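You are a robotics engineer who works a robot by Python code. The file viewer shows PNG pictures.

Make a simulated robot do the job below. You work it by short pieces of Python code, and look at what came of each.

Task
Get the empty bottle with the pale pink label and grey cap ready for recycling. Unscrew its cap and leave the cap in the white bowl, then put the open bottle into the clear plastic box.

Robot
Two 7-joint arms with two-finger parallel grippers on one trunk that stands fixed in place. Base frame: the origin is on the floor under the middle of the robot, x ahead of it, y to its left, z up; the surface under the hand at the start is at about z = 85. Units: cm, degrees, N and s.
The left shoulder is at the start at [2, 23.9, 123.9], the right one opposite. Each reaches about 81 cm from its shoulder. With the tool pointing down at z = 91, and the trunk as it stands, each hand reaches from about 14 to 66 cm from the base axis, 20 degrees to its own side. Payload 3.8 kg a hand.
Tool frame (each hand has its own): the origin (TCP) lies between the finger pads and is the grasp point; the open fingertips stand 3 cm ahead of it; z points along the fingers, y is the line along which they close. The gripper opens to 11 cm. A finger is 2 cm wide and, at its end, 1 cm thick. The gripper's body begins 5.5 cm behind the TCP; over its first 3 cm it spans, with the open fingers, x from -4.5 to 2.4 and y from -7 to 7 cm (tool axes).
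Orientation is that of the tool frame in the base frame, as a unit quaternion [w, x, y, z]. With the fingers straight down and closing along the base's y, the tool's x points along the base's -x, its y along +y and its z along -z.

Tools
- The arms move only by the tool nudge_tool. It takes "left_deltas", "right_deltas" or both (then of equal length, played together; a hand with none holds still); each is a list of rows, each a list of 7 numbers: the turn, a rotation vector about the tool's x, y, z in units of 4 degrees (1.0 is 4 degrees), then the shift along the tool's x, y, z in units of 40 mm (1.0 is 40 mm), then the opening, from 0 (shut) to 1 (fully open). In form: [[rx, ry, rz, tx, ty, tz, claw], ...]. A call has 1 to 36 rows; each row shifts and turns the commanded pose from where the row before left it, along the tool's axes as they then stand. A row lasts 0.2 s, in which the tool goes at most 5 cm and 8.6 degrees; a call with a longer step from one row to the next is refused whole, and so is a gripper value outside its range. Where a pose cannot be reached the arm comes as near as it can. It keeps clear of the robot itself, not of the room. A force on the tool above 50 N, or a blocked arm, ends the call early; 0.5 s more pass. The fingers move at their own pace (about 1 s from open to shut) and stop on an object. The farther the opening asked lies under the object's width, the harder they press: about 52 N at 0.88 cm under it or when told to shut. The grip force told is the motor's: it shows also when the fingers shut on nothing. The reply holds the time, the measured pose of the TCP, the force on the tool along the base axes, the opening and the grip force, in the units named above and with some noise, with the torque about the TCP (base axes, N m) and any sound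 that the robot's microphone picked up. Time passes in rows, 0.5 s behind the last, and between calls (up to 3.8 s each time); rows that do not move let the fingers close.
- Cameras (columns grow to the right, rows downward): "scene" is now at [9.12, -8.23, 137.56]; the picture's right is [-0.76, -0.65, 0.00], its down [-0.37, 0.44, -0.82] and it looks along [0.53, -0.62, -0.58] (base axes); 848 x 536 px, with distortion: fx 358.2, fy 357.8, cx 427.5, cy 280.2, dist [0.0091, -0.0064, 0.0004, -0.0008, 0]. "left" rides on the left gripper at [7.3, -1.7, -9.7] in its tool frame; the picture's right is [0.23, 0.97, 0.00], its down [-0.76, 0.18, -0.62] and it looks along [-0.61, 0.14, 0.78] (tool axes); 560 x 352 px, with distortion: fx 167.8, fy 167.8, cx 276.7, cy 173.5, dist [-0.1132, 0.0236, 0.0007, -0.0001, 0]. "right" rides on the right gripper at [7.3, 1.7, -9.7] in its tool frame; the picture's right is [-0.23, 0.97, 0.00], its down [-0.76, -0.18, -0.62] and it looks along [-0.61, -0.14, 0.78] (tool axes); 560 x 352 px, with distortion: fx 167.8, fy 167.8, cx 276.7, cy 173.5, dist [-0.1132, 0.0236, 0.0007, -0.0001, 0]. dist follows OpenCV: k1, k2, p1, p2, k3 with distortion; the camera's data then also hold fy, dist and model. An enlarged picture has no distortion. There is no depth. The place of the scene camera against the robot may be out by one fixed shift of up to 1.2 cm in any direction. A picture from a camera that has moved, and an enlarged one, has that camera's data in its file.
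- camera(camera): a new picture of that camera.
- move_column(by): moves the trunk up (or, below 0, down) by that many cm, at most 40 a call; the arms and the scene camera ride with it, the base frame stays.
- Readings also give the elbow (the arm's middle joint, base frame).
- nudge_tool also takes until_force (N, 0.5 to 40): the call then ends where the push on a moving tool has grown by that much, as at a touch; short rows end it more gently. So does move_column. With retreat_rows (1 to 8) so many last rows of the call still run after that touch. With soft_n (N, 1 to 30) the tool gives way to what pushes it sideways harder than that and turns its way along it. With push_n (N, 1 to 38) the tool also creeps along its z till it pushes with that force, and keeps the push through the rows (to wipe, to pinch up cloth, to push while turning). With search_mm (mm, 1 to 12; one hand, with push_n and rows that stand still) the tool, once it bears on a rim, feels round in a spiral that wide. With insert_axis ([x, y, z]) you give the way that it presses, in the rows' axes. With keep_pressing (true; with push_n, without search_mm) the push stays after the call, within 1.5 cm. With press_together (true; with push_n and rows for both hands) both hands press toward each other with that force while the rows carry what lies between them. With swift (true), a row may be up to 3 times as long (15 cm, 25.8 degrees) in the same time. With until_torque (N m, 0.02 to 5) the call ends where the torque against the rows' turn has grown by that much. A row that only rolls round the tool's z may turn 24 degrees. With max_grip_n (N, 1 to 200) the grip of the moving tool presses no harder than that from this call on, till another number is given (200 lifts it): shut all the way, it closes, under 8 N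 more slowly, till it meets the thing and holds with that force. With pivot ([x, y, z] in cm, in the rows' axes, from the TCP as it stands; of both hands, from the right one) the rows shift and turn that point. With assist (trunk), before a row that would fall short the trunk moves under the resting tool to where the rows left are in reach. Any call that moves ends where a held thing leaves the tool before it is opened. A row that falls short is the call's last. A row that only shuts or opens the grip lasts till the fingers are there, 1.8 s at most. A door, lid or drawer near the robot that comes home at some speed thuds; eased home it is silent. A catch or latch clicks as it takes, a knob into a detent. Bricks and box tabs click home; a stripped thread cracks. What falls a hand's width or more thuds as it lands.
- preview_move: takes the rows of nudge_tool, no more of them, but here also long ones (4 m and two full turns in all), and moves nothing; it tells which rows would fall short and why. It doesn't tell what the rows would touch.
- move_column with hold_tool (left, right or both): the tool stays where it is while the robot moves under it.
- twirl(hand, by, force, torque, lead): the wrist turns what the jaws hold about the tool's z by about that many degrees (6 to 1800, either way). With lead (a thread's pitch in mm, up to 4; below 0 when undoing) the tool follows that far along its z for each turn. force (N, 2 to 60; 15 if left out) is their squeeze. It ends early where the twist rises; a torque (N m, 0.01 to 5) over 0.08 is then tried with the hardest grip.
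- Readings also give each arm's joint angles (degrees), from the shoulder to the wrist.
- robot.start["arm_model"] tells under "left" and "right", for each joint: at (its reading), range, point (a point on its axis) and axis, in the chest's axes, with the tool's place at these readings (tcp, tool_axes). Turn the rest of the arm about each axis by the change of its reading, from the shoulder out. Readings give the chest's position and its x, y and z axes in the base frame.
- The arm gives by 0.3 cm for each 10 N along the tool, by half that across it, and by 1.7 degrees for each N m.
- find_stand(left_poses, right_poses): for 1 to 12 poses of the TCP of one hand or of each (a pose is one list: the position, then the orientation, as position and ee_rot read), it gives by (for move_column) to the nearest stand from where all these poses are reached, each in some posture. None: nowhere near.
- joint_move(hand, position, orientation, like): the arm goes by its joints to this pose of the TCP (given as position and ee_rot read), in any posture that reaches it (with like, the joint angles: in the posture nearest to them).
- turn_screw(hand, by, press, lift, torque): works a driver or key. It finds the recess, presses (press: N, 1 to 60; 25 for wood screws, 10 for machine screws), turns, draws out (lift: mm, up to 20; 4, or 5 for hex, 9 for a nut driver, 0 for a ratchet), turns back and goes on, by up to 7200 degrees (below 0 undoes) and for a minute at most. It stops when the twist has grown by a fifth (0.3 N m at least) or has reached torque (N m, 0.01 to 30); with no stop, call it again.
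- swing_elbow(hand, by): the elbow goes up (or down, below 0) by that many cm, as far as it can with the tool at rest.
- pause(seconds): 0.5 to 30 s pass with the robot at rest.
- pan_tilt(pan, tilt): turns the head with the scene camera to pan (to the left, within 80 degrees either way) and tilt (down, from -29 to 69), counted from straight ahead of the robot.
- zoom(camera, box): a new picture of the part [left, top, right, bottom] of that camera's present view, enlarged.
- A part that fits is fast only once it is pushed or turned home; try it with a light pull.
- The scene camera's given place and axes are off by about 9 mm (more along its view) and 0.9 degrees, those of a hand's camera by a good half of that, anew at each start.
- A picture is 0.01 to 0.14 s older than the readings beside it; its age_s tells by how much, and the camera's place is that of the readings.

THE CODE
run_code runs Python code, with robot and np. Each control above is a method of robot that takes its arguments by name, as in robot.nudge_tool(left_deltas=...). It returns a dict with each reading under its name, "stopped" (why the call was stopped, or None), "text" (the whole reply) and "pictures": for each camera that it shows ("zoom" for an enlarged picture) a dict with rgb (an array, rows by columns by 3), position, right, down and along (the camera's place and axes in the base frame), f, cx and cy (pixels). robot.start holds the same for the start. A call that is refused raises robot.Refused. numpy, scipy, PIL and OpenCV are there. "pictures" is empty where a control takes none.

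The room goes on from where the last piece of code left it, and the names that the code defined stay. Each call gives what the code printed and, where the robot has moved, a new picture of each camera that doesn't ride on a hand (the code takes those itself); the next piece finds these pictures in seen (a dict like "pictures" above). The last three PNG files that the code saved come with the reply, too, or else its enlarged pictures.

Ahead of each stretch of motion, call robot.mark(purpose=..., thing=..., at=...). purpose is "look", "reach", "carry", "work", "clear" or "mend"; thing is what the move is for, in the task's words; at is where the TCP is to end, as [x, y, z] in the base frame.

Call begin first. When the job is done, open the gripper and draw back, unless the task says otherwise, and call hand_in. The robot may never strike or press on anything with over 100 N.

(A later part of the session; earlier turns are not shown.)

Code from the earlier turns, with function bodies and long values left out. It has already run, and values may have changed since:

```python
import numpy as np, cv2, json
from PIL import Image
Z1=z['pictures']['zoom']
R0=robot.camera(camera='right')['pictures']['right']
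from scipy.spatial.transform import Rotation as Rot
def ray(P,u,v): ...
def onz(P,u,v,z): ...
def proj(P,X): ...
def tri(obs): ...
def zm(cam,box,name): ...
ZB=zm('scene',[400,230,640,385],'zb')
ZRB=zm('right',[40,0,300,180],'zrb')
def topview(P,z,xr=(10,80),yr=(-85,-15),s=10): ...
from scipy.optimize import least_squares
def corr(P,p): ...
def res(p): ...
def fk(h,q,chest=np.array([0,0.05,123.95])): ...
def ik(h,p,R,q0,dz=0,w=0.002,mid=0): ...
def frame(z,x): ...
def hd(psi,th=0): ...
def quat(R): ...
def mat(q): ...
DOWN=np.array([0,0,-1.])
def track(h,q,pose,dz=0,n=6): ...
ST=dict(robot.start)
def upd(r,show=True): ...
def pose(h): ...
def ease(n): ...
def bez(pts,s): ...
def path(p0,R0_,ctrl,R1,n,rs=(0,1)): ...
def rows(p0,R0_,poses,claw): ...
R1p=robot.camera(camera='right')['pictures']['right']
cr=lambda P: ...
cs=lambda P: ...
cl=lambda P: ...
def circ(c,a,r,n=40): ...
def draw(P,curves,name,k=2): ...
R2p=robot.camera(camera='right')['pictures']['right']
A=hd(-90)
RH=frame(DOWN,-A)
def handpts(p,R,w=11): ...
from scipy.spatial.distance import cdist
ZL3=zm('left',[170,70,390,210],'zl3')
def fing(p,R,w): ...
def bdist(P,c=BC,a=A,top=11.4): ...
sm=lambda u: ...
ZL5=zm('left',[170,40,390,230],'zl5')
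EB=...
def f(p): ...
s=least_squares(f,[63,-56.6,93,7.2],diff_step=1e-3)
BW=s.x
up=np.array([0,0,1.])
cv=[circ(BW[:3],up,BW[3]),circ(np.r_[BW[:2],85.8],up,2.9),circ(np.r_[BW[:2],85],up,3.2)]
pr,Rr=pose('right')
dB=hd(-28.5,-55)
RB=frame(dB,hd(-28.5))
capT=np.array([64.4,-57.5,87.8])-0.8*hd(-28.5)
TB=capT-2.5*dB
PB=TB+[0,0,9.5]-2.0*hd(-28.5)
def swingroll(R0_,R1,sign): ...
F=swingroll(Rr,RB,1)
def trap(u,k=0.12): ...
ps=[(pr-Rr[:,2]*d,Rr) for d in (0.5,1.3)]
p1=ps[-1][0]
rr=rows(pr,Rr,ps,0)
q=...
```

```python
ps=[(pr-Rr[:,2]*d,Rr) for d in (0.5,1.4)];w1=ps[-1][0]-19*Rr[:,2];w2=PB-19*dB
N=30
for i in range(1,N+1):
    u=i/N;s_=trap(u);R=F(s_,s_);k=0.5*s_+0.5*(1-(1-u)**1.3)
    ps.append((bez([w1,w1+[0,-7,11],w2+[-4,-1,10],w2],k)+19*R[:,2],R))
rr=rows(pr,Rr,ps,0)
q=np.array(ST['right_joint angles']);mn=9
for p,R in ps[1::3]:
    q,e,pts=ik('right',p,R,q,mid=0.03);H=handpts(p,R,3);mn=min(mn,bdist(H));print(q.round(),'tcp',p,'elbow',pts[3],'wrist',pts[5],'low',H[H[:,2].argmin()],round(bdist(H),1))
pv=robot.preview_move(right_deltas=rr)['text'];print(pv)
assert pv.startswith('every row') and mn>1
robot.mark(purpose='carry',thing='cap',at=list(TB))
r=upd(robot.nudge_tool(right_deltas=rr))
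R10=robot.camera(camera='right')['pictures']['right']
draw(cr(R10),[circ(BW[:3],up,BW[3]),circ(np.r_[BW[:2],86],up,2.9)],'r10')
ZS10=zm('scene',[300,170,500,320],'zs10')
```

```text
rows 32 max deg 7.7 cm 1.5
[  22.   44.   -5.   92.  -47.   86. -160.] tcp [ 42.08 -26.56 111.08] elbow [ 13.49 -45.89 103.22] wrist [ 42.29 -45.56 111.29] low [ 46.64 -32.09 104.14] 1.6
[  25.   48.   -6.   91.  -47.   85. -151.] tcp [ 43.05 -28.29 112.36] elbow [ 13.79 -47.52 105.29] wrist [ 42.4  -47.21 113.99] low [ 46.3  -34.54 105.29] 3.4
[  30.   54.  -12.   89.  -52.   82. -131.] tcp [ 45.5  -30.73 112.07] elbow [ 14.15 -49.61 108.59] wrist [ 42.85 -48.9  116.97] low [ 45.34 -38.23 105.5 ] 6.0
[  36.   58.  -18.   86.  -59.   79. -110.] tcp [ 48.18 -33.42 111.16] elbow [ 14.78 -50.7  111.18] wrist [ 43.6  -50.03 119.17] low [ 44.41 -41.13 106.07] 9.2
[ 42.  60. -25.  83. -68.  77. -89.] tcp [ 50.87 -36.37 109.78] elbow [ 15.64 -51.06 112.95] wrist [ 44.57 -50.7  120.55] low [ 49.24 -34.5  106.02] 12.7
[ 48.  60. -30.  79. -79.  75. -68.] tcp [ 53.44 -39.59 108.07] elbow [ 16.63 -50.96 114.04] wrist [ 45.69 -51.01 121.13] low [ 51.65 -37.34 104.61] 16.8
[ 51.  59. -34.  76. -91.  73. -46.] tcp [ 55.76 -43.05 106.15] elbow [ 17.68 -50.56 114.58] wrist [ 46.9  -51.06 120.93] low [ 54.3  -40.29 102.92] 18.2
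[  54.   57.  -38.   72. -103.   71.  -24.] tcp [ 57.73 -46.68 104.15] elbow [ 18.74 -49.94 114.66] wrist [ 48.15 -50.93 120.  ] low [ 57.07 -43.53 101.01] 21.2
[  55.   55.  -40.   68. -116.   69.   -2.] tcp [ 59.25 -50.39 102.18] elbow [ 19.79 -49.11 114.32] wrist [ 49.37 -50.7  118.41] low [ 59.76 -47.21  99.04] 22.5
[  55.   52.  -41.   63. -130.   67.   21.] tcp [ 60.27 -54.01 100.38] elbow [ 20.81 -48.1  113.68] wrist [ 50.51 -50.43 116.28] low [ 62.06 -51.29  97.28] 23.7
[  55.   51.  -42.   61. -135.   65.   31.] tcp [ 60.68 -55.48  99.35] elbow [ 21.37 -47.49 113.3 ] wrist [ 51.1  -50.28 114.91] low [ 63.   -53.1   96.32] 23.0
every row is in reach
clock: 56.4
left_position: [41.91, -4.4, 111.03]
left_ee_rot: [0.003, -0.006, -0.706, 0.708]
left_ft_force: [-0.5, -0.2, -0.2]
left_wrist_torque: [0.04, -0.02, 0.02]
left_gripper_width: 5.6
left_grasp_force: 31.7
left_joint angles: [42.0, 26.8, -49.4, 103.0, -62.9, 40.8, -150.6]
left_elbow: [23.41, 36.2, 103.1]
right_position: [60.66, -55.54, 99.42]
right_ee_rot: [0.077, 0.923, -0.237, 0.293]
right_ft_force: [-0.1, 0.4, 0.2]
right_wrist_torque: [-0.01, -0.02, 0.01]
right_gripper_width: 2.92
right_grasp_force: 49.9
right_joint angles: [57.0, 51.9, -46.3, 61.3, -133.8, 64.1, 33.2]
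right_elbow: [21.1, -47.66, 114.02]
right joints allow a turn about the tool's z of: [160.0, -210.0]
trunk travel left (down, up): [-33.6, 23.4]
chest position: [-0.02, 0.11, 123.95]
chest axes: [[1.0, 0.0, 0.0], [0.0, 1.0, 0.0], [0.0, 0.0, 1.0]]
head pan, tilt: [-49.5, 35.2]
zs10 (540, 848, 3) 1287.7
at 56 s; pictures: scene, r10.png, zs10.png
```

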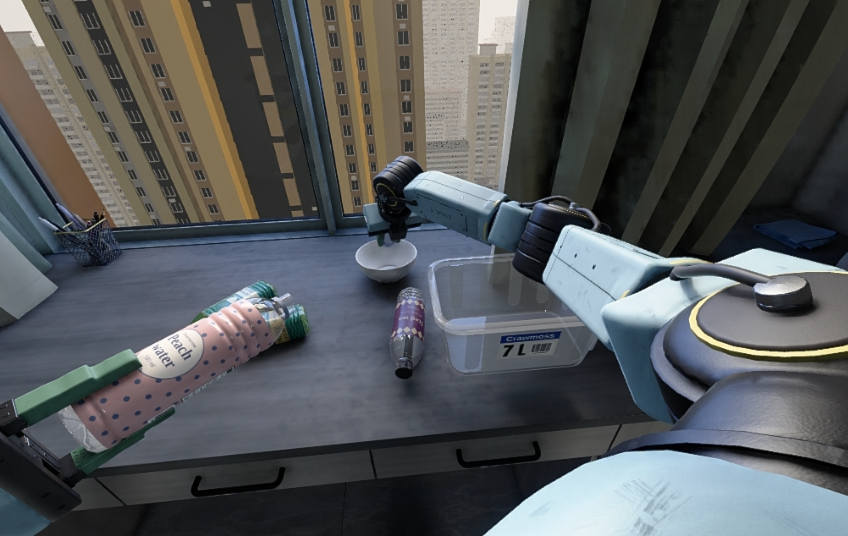

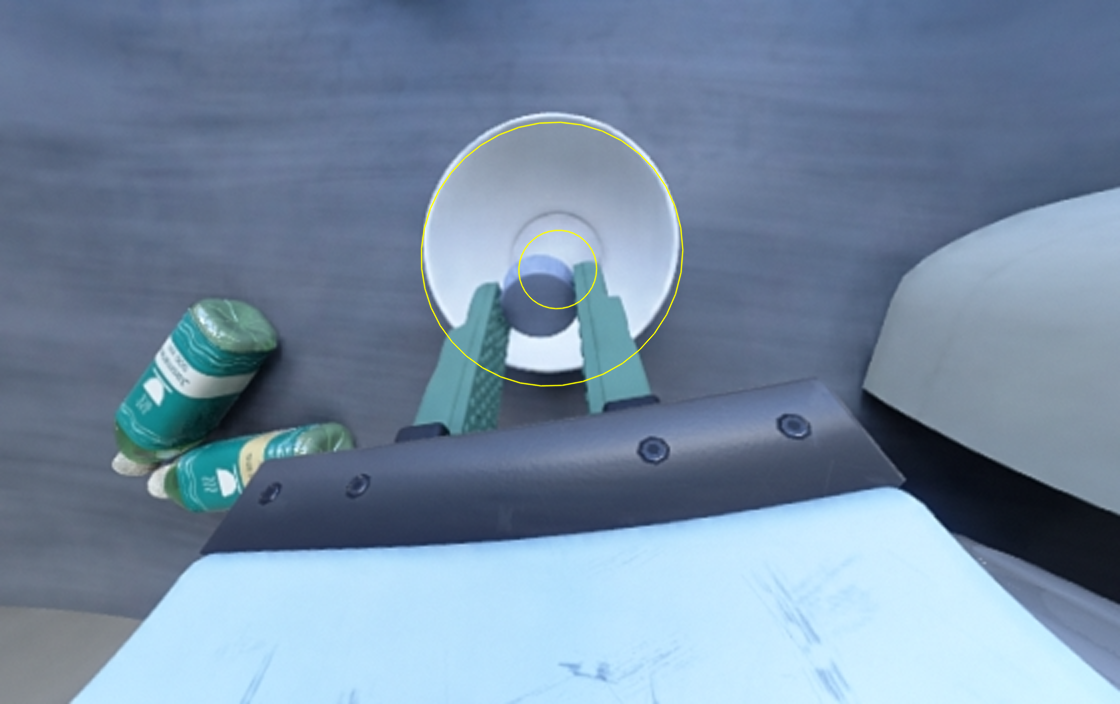

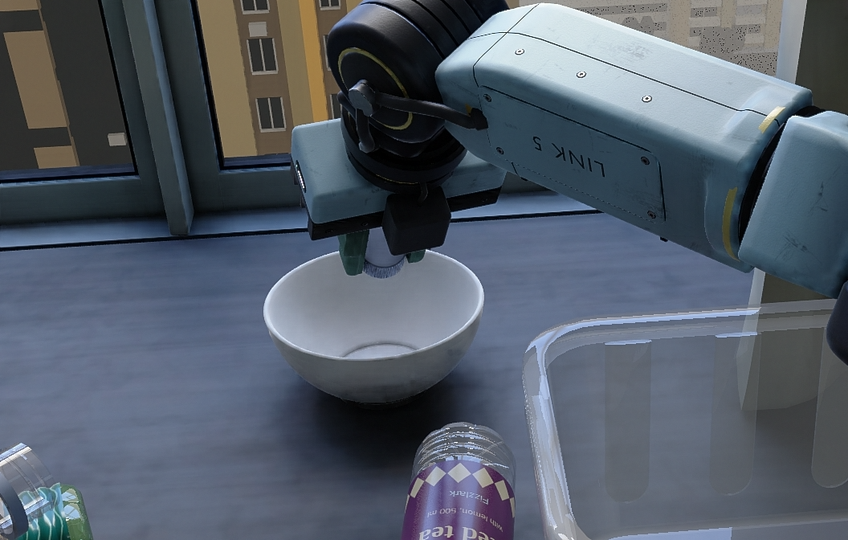

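```python
EB2=EB+[(cr(R10),[(211.8,120),(340.3,121.3),(275.8,55.8),(274.8,186.3)])]
def f(p):
    o=[]
    for P,uv in EB2:
        Cc=proj(P,circ(p[:3],up,p[3],2000))
        for u in uv:o.append(cv2.pointPolygonTest(Cc.astype(np.float32),(float(u[0]),float(u[1])),True)/P['f']*60)
    return o
s=least_squares(f,BW,diff_step=1e-3);print(s.x,np.array(s.fun));BW=s.x
print('floor far edge',tri([(cr(R10),279,106),(cs(ZS10),378,345)]))
capT=np.r_[BW[:2],87.6]-1.0*hd(-28.5);TB=capT-2.5*dB;print(TB)
rim=circ(BW[:3],up,BW[3]-.2,200)
g=lambda xs,ys,zs:np.array(np.meshgrid(xs,ys,zs)).reshape(3,-1).T
for nm,B in (('rail',g(np.linspace(-2.4,2.4,12),np.linspace(-7,7,40),np.linspace(-12,-5.5,20))),('box',g(np.linspace(-4.8,-2.4,8),np.linspace(-2,2,10),np.linspace(-11,-7,12))),('bound',g(np.linspace(-4.5,2.4,12),np.linspace(-7,7,40),np.linspace(-8.5,-5.5,10)))):
    H=B@RB.T+TB;print(nm,cdist(H,rim).min(),H[:,2].min())
pr,Rr=pose('right')
ps=path(pr,Rr,[TB+[0,0,4],TB],RB,9);rr=rows(pr,Rr,ps,0)
print(robot.preview_move(right_deltas=rr)['text'])
print(ik('right',TB,RB,np.array(ST['right_joint angles'])))
```

```text
[ 65.12 -58.16  91.31   7.74] [ 0.06  0.27  0.12  0.1   0.13  0.05 -0.45  0.05 -0.41 -0.28  0.12  0.11 -0.15 -0.02]
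floor far edge (array([ 68.05, -60.55,  84.96]), [0.05, 0.05])
[ 62.98 -57.    89.65]
rail 1.4694625346295054 92.77663290706941
box 2.718509630220348 92.6287775262604
bound 1.2145889166059767 91.57212239073222
rows 9 max deg 0.1 cm 1.6
every row is in reach
(array([  59.02,   38.04,  -46.8 ,   29.79, -132.14,   46.21,   19.02]), np.float64(0.0026218948155374133), array([[  2.  , -16.93, 123.95],
       [  2.  , -23.83, 123.95],
       [  8.53, -29.79, 120.03],
       [ 25.95, -42.  , 111.93],
       [ 34.13, -46.75, 108.75],
       [ 53.4 , -51.8 , 105.21],
       [ 56.17, -53.3 , 100.71]]))
at 56 s; pictures: scene
```

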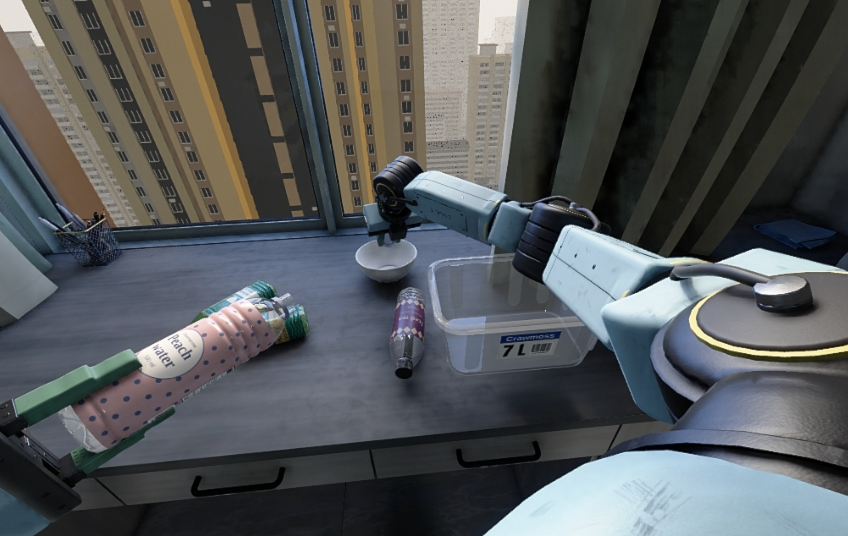

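```python
TB=TB+[0,0,-0.35]
ps=path(pr,Rr,[TB+[0,0,4],TB],RB,9);rr=rows(pr,Rr,ps,0)
robot.mark(purpose='carry',thing='cap',at=list(TB))
r=upd(robot.nudge_tool(right_deltas=rr,until_force=4))
R11=robot.camera(camera='right')['pictures']['right']
draw(cr(R11),[circ(BW[:3],up,BW[3]),circ(np.r_[BW[:2],85.4],up,3.2)],'r11')
ZS11=zm('scene',[300,170,560,340],'zs11')
```

```text
rows 9 max deg 0.1 cm 1.7
clock: 61.7
left_position: [41.89, -4.38, 111.04]
left_ee_rot: [0.003, -0.006, -0.706, 0.708]
left_ft_force: [0.0, -0.1, 1.3]
left_wrist_torque: [0.02, -0.03, 0.0]
left_gripper_width: 5.6
left_grasp_force: 31.4
left_joint angles: [42.0, 26.8, -49.4, 103.0, -62.9, 40.8, -150.6]
left_elbow: [23.41, 36.2, 103.1]
right_position: [62.78, -56.79, 89.35]
right_ee_rot: [0.073, 0.925, -0.232, 0.291]
right_ft_force: [0.0, 0.2, 1.7]
right_wrist_torque: [-0.01, -0.02, -0.02]
right_gripper_width: 2.92
right_grasp_force: 49.9
right_joint angles: [59.0, 38.0, -47.4, 29.8, -131.5, 46.1, 18.9]
right_elbow: [26.1, -41.88, 111.71]
right joints allow a turn about the tool's z of: [160.0, -190.0]
trunk travel left (down, up): [-33.6, 23.4]
chest position: [-0.04, 0.13, 123.95]
chest axes: [[1.0, 0.0, 0.0002], [0.0, 1.0, -0.0002], [-0.0002, 0.0002, 1.0]]
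head pan, tilt: [-49.5, 35.2]
stopped in row 9 (right hand): the force on the tool changed by as much as was asked; the commanded pose now lies on the row's line, as far along as the tool got
zs11 (540, 848, 3) 1136.1
at 62 s; pictures: scene, r11.png, zs11.png
```

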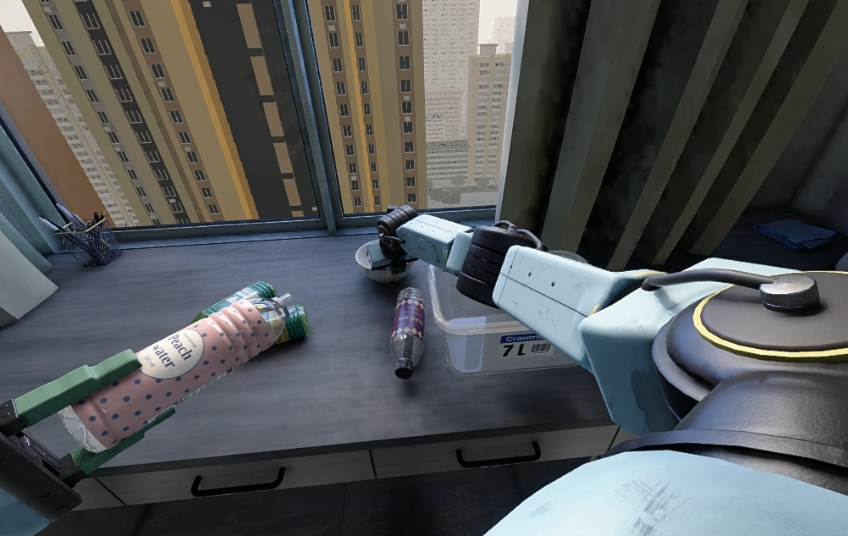

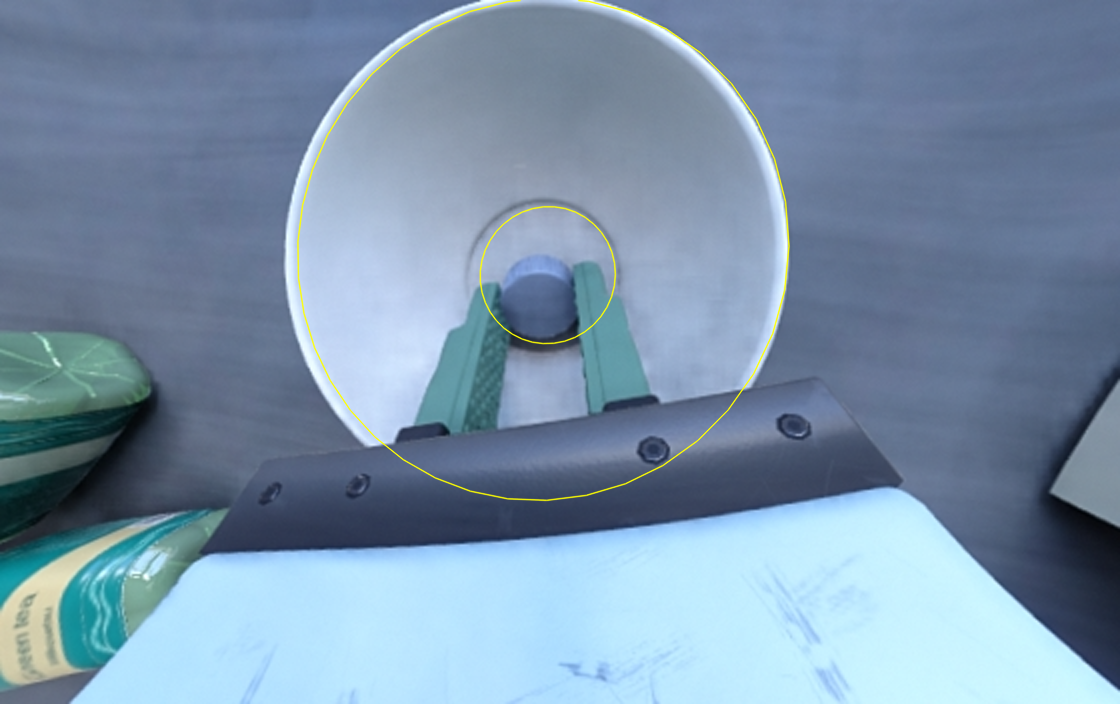

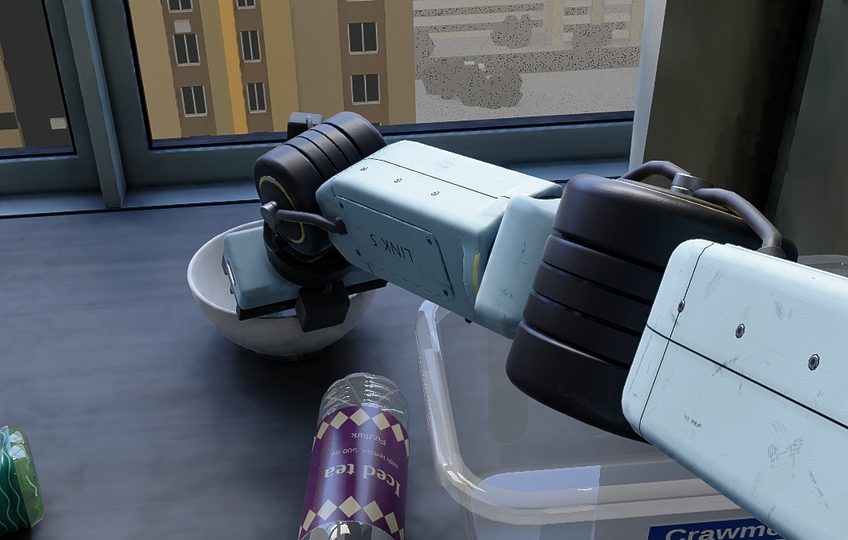

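```python
pr,Rr=pose('right')
robot.mark(purpose='clear',thing='cap',at=list(pr))
r=upd(robot.nudge_tool(right_deltas=[[0,0,0,0,0,0,0.35]]),False);print(r['text'].split('right_position')[1])
ZR12=zm('right',[180,60,380,200],'zr12')
pr,Rr=pose('right')
BC=np.array([41.97,-10.8,111.08]);G2=BC+A*0.6+[0,0,1.7]
ps=path(pr,Rr,[pr+[-3,1.6,18],(42.5,-24,128),(41.97,-13,121),G2],RH,30,rs=(0.12,0.88))
cl_=[0.35+(0.8-0.35)*sm((i-7)/8) for i in range(30)]
rr=rows(pr,Rr,ps,cl_)
q=np.array(ST['right_joint angles']);HL=handpts(*pose('left'),5.6)
for (p,R),c in list(zip(ps,cl_))[1::2]:
    q,e,pts=ik('right',p,R,q,mid=0.03);H=handpts(p,R,11*c);print(q.round(),'tcp',p,'elbow',pts[3],'wrist',pts[5],round(bdist(H,BC),1),round(cdist(H,HL).min(),1),round(cdist(H,rim).min(),1))
print(robot.preview_move(right_deltas=rr)['text'])
```

```text
: [62.83, -56.78, 89.33]
right_ee_rot: [0.073, 0.926, -0.232, 0.29]
right_ft_force: [-0.3, -0.7, 0.5]
right_mean force: [-0.24, -0.23, 0.48]
right_wrist_torque: [-0.02, 0.02, -0.04]
right_gripper_width: 3.79
right_grasp_force: 0.0
right_joint angles: [58.9, 38.0, -47.4, 29.7, -131.5, 46.0, 18.9]
right_elbow: [26.1, -41.88, 111.71]
right joints allow a turn about the tool's z of: [160.0, -190.0]
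trunk travel left (down, up): [-33.6, 23.4]
chest position: [-0.03, 0.12, 123.95]
chest axes: [[1.0, 0.0, 0.0001], [0.0, 1.0, -0.0001], [-0.0001, 0.0001, 1.0]]
head pan, tilt: [-49.5, 35.2]
zr12 (350, 560, 3) 384.4
rows 30 max deg 7.6 cm 3.2
[  57.   42.  -48.   38. -132.   50.   23.] tcp [ 62.52 -56.55  90.94] elbow [ 24.59 -43.64 111.88] wrist [ 52.97 -51.43 106.55] 24.2 38.5 1.4
[  56.   46.  -49.   48. -133.   55.   29.] tcp [ 61.88 -55.86  93.5 ] elbow [ 23.06 -45.52 112.35] wrist [ 52.33 -50.74 109.1 ] 23.2 37.8 1.9
[  56.   51.  -49.   60. -133.   61.   34.] tcp [ 60.82 -54.46  96.77] elbow [ 21.43 -47.39 113.2 ] wrist [ 51.26 -49.36 112.39] 21.6 36.2 2.6
[  57.   55.  -49.   70. -128.   67.   26.] tcp [ 59.32 -52.2  100.5 ] elbow [ 20.01 -49.11 114.73] wrist [ 49.85 -48.3  116.5 ] 21.4 35.6 6.1
[  60.   59.  -50.   79. -122.   74.   17.] tcp [ 57.44 -49.1  104.41] elbow [ 19.04 -50.29 116.36] wrist [ 48.36 -46.51 120.89] 18.9 33.5 10.5
[  64.   61.  -50.   86. -116.   82.    8.] tcp [ 55.26 -45.24 108.28] elbow [ 18.81 -50.83 117.88] wrist [ 46.95 -43.94 125.31] 16.8 30.9 15.2
[  69.   60.  -51.   93. -110.   91.   -0.] tcp [ 52.9  -40.77 111.89] elbow [ 19.51 -50.66 119.24] wrist [ 45.73 -40.57 129.49] 13.7 26.9 20.0
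[  74.   57.  -52.   97. -105.  100.   -7.] tcp [ 50.47 -35.85 115.06] elbow [ 21.13 -49.73 120.54] wrist [ 44.75 -36.43 133.17] 9.5 22.4 25.1
[ 80.  53. -54. 100. -99. 108. -12.] tcp [ 48.1  -30.68 117.57] elbow [ 23.41 -48.04 121.88] wrist [ 43.97 -31.62 136.09] 4.5 18.7 30.4
[ 84.  47. -56. 102. -93. 113. -15.] tcp [ 45.93 -25.47 119.2 ] elbow [ 25.92 -45.64 123.21] wrist [ 43.37 -26.38 138.01] 3.2 14.7 35.7
[ 88.  41. -60. 102. -88. 115. -18.] tcp [ 44.1  -20.49 119.7 ] elbow [ 28.21 -42.83 124.42] wrist [ 42.94 -21.05 138.66] 2.9 11.2 40.4
[ 89.  35. -64. 102. -85. 115. -22.] tcp [ 42.79 -16.19 118.82] elbow [ 30.03 -40.02 124.96] wrist [ 42.77 -16.21 137.82] 2.9 8.2 44.0
[ 89.  32. -67. 103. -86. 112. -18.] tcp [ 42.15 -13.24 116.69] elbow [ 30.83 -38.56 124.48] wrist [ 42.15 -13.24 135.69] 1.9 5.8 45.4
[ 88.  31. -70. 104. -87. 109. -17.] tcp [ 41.99 -11.86 114.37] elbow [ 31.11 -38.01 123.77] wrist [ 41.99 -11.86 133.37] 1.3 4.8 45.5
[ 87.  31. -72. 105. -88. 106. -16.] tcp [ 41.97 -11.4  112.78] elbow [ 31.12 -37.97 123.37] wrist [ 41.97 -11.4  131.78] 1.4 3.2 45.2
every row is in reach
at 62 s; pictures: scene, zr12.png
```

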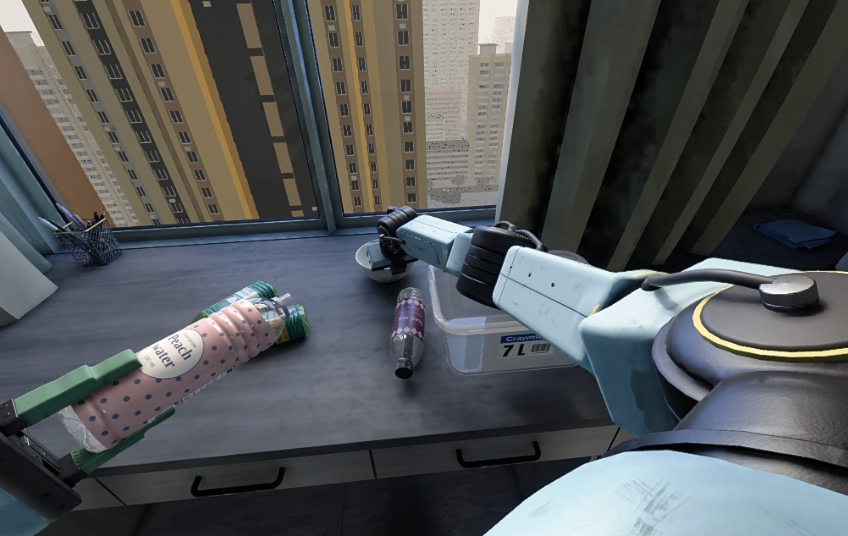

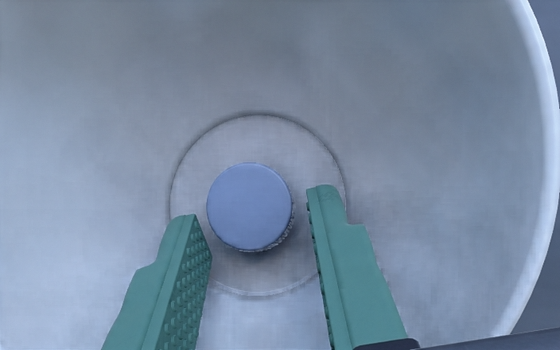

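```python
robot.mark(purpose='reach',thing='open bottle',at=list(G2))
r=upd(robot.nudge_tool(right_deltas=rr))
R13=robot.camera(camera='right')['pictures']['right']
Image.fromarray(R13['rgb']).resize((1120,704),Image.LANCZOS).save('r13.png')
ZS13=zm('scene',[0,250,340,536],'zs13')
ZB13=zm('scene',[400,230,640,385],'zb13')
```

```text
clock: 68.7
left_position: [41.91, -4.39, 111.03]
left_ee_rot: [0.003, -0.006, -0.706, 0.708]
left_ft_force: [-0.5, -0.4, -0.6]
left_wrist_torque: [0.02, 0.02, -0.01]
left_gripper_width: 5.6
left_grasp_force: 32.0
left_joint angles: [41.7, 26.7, -49.1, 103.0, -63.2, 41.0, -150.5]
left_elbow: [23.54, 36.25, 103.11]
right_position: [41.99, -11.66, 113.06]
right_ee_rot: [-0.001, 0.709, 0.706, 0.001]
right_ft_force: [0.2, 0.1, 0.9]
right_wrist_torque: [0.02, -0.01, 0.0]
right_gripper_width: 8.82
right_grasp_force: 0.0
right_joint angles: [97.3, 32.8, -84.9, 104.6, -81.7, 97.1, -17.3]
right_elbow: [30.43, -38.99, 128.12]
right joints allow a turn about the tool's z of: [190.0, -150.0]
trunk travel left (down, up): [-33.6, 23.4]
chest position: [-0.02, 0.11, 124.0]
chest axes: [[1.0, 0.0, 0.0], [0.0, 1.0, 0.0], [0.0, 0.0, 1.0]]
head pan, tilt: [-49.5, 35.2]
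zs13 (540, 848, 3) 673.1
zb13 (540, 848, 3) 1246.4
at 69 s; pictures: scene, r13.png, zs13.png, zb13.png
```

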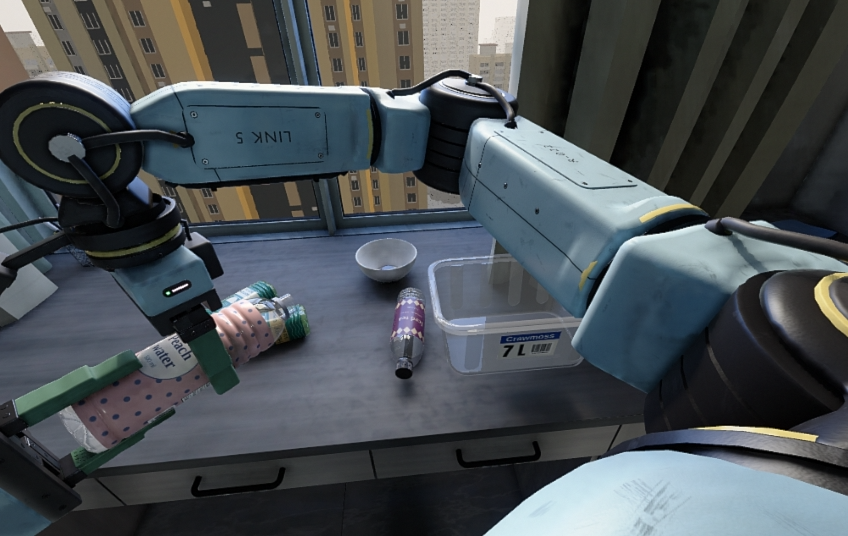

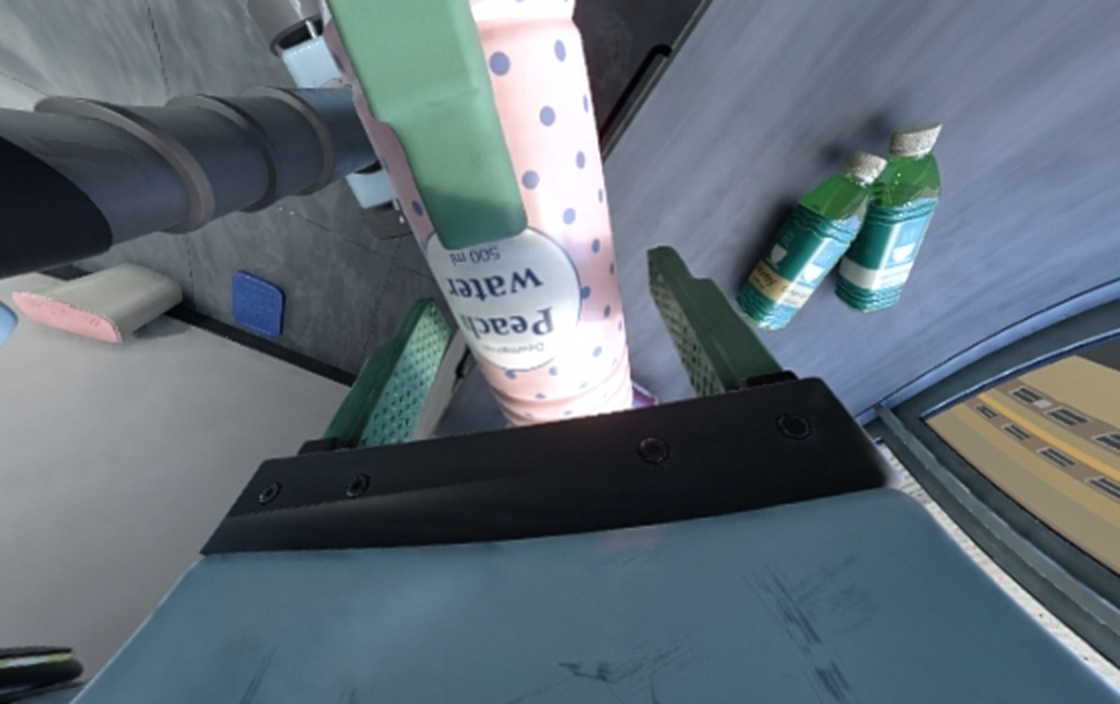

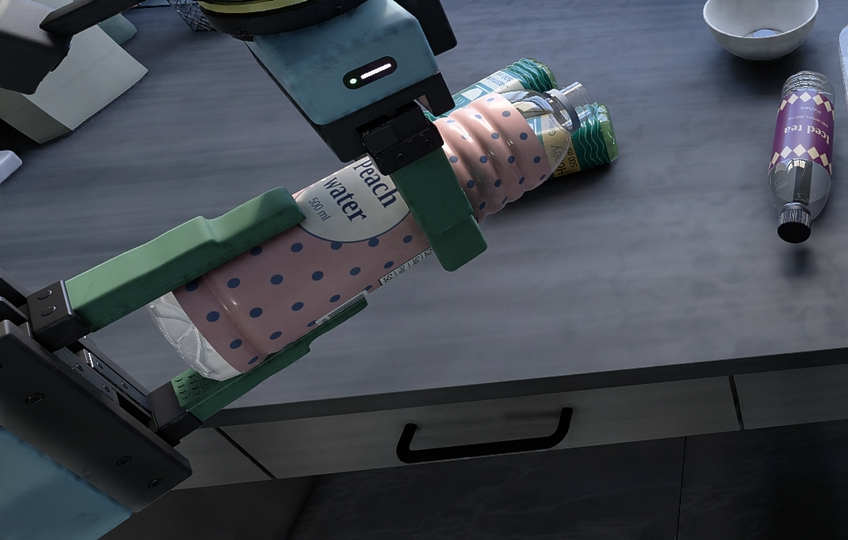

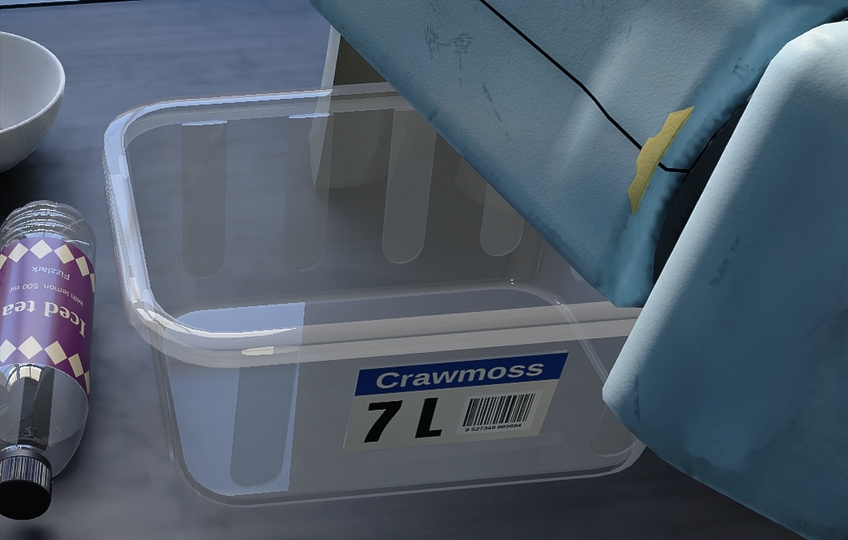

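```python
r=upd(robot.nudge_tool(right_deltas=[[0,0,0,0.2/4,0,0.25/4,0.72],[0,0,0,0,0,0,0]],max_grip_n=15))
def rrect(cx,cy,psi,L,W,rc,z,n=12):
    P=[]
    for k,(sx,sy) in enumerate([(1,1),(-1,1),(-1,-1),(1,-1)]):
        for t in np.linspace(k*90,k*90+90,n): P.append([sx*(L/2-rc)+rc*np.cos(np.radians(t)),sy*(W/2-rc)+rc*np.sin(np.radians(t))])
    P.append(P[0]);P=np.array(P);Q=[]
    for a_,b_ in zip(P[:-1],P[1:]): Q+=list(np.linspace(a_,b_,max(2,int(np.linalg.norm(a_-b_)))))
    Q=np.array(Q);return np.array([cx,cy,z])+np.outer(Q[:,0],hd(psi))+np.outer(Q[:,1],hd(psi+90))
rimE=[(cs(ZB),[(250,100),(450,90),(550,84),(300,327),(500,315),(650,305),(124,165),(145,270),(660,135),(735,235),(175,315),(735,288),(140,118)]),
(cr(ZRB),[(220,19),(330,89),(400,133),(88,30),(108,130),(200,223),(330,279),(440,225),(417,272),(443,172),(392,297),(128,180)])]
flE=[(cs(ZB),[(250,304),(450,290),(260,492),(500,478),(168,380),(181,455),(590,350),(625,405)]),(cr(ZRB),[(237,100),(300,196),(380,238),(430,207),(415,236)])]
def f(p):
    o=[]
    for EE,Cv in ((rimE,rrect(p[0],p[1],p[2],p[3],p[4],p[5],p[6])),(flE,rrect(p[0],p[1],p[2],p[3]-p[7],p[4]-p[7],2.2,85.3))):
        for P,uv in EE:
            Cc=proj(P,Cv).astype(np.float32)
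            for u in uv:o.append(cv2.pointPolygonTest(Cc,(float(u[0]),float(u[1])),True)/P['f']*50)
    return o
s=least_squares(f,[30,-57,44,26,17,3,100,2.5],diff_step=1e-3,loss='soft_l1',f_scale=.3);BX=s.x;print(BX,np.array(s.fun))
def boxc(p): return [rrect(*p[:7]),rrect(p[0],p[1],p[2],p[3]-p[7],p[4]-p[7],2.2,85.3)]
draw(cs(ZB),boxc(BX),'o1',1.3);draw(cr(ZRB),boxc(BX),'o2',2);draw(cl(ZL5),boxc(BX),'o3',2)
```

```text
clock: 71.0
left_position: [41.91, -4.4, 111.03]
left_ee_rot: [0.003, -0.006, -0.706, 0.708]
left_ft_force: [0.3, -0.5, 0.2]
left_wrist_torque: [0.0, 0.01, -0.02]
left_gripper_width: 5.6
left_grasp_force: 31.8
left_joint angles: [41.7, 26.6, -49.2, 103.0, -63.2, 41.0, -150.5]
left_elbow: [23.54, 36.25, 103.11]
right_position: [42.21, -11.33, 112.62]
right_ee_rot: [-0.001, 0.709, 0.706, 0.001]
right_ft_force: [-0.6, -0.5, -0.5]
right_wrist_torque: [-0.01, 0.03, 0.03]
right_gripper_width: 5.94
right_grasp_force: 13.9
right_joint angles: [97.0, 32.5, -85.1, 104.6, -82.0, 96.7, -17.0]
right_elbow: [30.45, -38.9, 127.74]
right joints allow a turn about the tool's z of: [190.0, -150.0]
trunk travel left (down, up): [-33.6, 23.4]
chest position: [-0.02, 0.11, 124.0]
chest axes: [[1.0, 0.0, 0.0], [0.0, 1.0, 0.0], [0.0, 0.0, 1.0]]
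head pan, tilt: [-49.5, 35.2]
[ 29.62 -56.66  46.68  29.5   18.83   4.12  99.06   3.95] [-0.22 -0.04 -0.    0.35  0.12 -0.01  0.19  0.13 -0.13  0.13  0.3   0.1  -0.12  0.07 -0.04 -0.2   0.1   0.02  0.16  0.28 -0.54 -0.29 -0.2   0.46
 -0.15 -0.13  0.    0.38 -0.02  0.35  0.25 -0.18 -0.24  0.03 -0.13 -0.29 -0.12  0.32]
at 71 s; pictures: scene, o1.png, o2.png, o3.png
```

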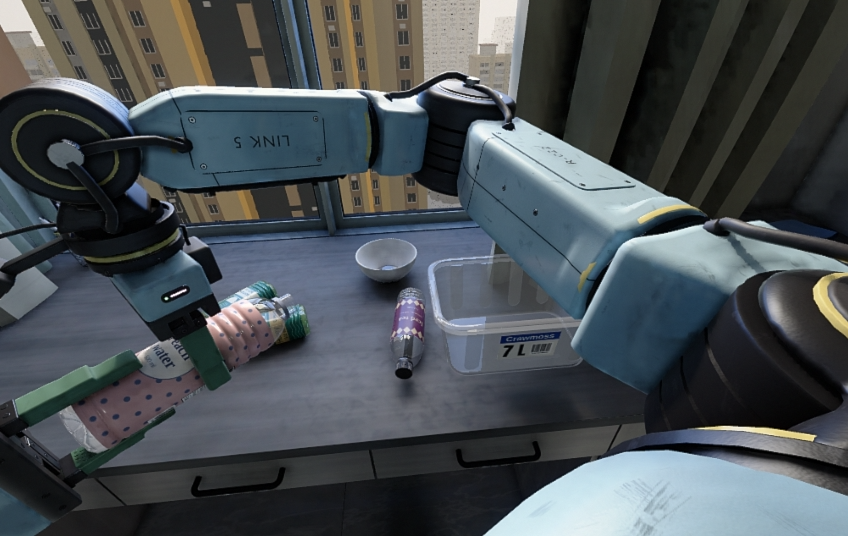

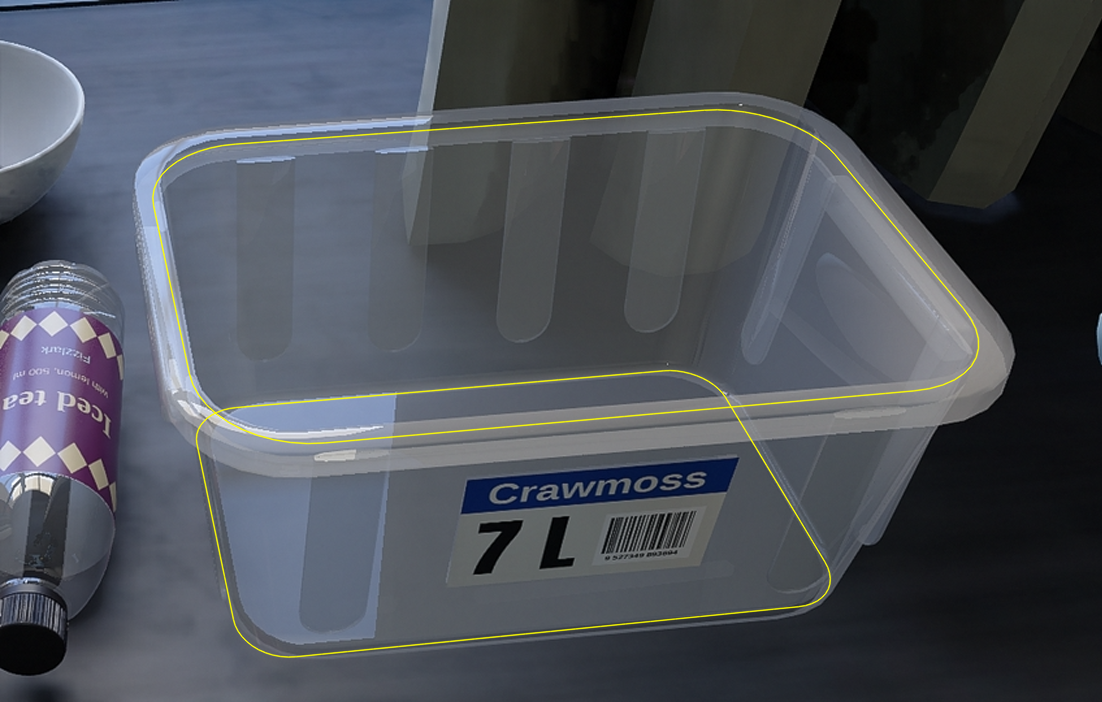

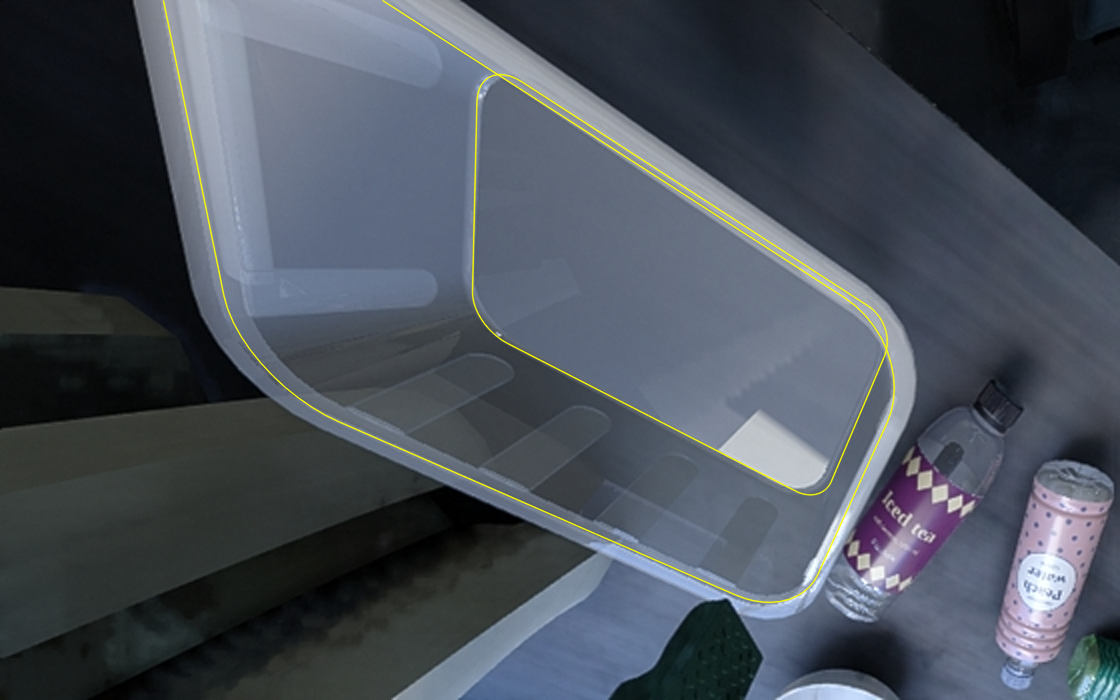

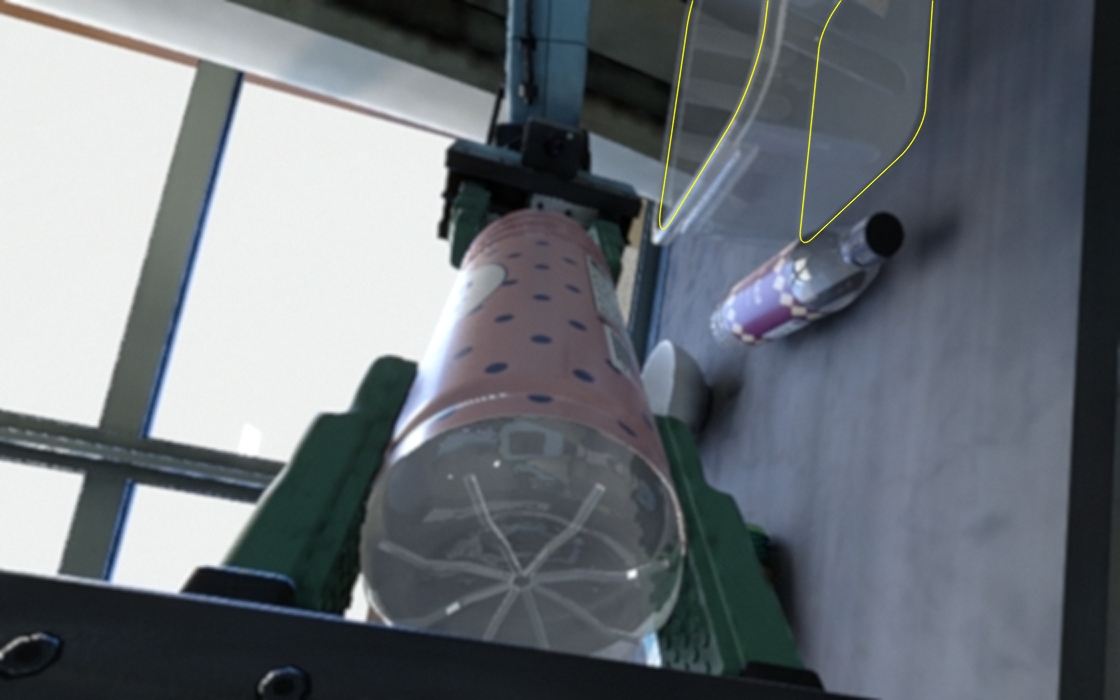

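```python
pr,Rr=pose('right');pl,Rl=pose('left')
RX=frame(DOWN,hd(46.7));PX=np.array([29.6,-56.7,105.5])
ps=path(pr,Rr,[pr+[0,-20,0],pr+[0,-32,0],(29.6,-56.7,113),PX],RX,22,rs=(0.22,0.88))
HL=handpts(pl,Rl,9.5)
for p,R in ps[1::2]: print(p,round(bdist(HL,p+R@[0.55,0,1.55],-R[:,0]),1),round(bdist(rrect(*BX[:7]),p+R@[0.55,0,1.55],-R[:,0]),1))
rr=rows(pr,Rr,ps,0)
pv=robot.preview_move(right_deltas=rr+[[0,0,0,0,0,4,0]])['text'];print(pv);assert pv.startswith('every')
robot.mark(purpose='clear',thing='open bottle',at=list(pl))
r=upd(robot.nudge_tool(left_deltas=[[0,0,0,0,0,0,1.0]]),False);print(ST['left_gripper_width'],ST['right_gripper_width'],r['stopped'])
assert ST['left_gripper_width']>9 and ST['right_gripper_width']>5.4
robot.mark(purpose='carry',thing='open bottle',at=[29.6,-56.7,89.9])
r=upd(robot.nudge_tool(right_deltas=rr))
R14=robot.camera(camera='right')['pictures']['right']
draw(cr(R14),boxc(BX),'r14',2.4)
ZB14=zm('scene',[400,150,660,385],'zb14')
```

```text
[ 42.21 -13.27 112.62] 1.7 21.5
[ 42.19 -16.69 112.62] 1.7 18.8
[ 42.1  -21.41 112.62] 4.2 15.6
[ 41.74 -27.15 112.62] 9.7 12.2
[ 40.86 -33.47 112.57] 15.9 9.8
[ 39.22 -39.86 112.41] 22.3 8.7
[ 36.84 -45.77 111.99] 28.4 8.3
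[ 34.09 -50.72 111.11] 33.7 7.5
[ 31.53 -54.38 109.58] 37.8 6.1
[ 29.93 -56.34 107.35] 40.0 5.6
[ 29.6 -56.7 105.5] 40.4 5.0
rows 22 max deg 4.2 cm 3.3
every row is in reach
10.95 5.76 None
clock: 76.9
left_position: [41.91, -4.41, 111.03]
left_ee_rot: [0.004, -0.005, -0.707, 0.708]
left_ft_force: [0.3, 0.1, 0.6]
left_wrist_torque: [0.01, 0.0, -0.02]
left_gripper_width: 10.95
left_grasp_force: 0.0
left_joint angles: [42.1, 26.7, -49.2, 103.2, -63.3, 40.9, -150.0]
left_elbow: [23.52, 36.48, 102.79]
right_position: [29.49, -56.64, 105.42]
right_ee_rot: [-0.001, 0.918, 0.397, 0.0]
right_ft_force: [0.1, 0.4, 0.0]
right_wrist_torque: [0.02, 0.0, -0.02]
right_gripper_width: 5.76
right_grasp_force: 12.3
right_joint angles: [89.9, 99.4, -88.4, 104.0, -89.6, 91.2, -42.1]
right_elbow: [-0.26, -56.25, 123.61]
right joints allow a turn about the tool's z of: [210.0, -130.0]
trunk travel left (down, up): [-33.6, 23.4]
chest position: [-0.01, -0.03, 123.7]
chest axes: [[1.0, 0.0, 0.0], [0.0, 1.0, 0.0], [0.0, 0.0, 1.0]]
head pan, tilt: [-49.5, 35.2]
zb14 (540, 848, 3) 822.4
at 77 s; pictures: scene, r14.png, zb14.png
```

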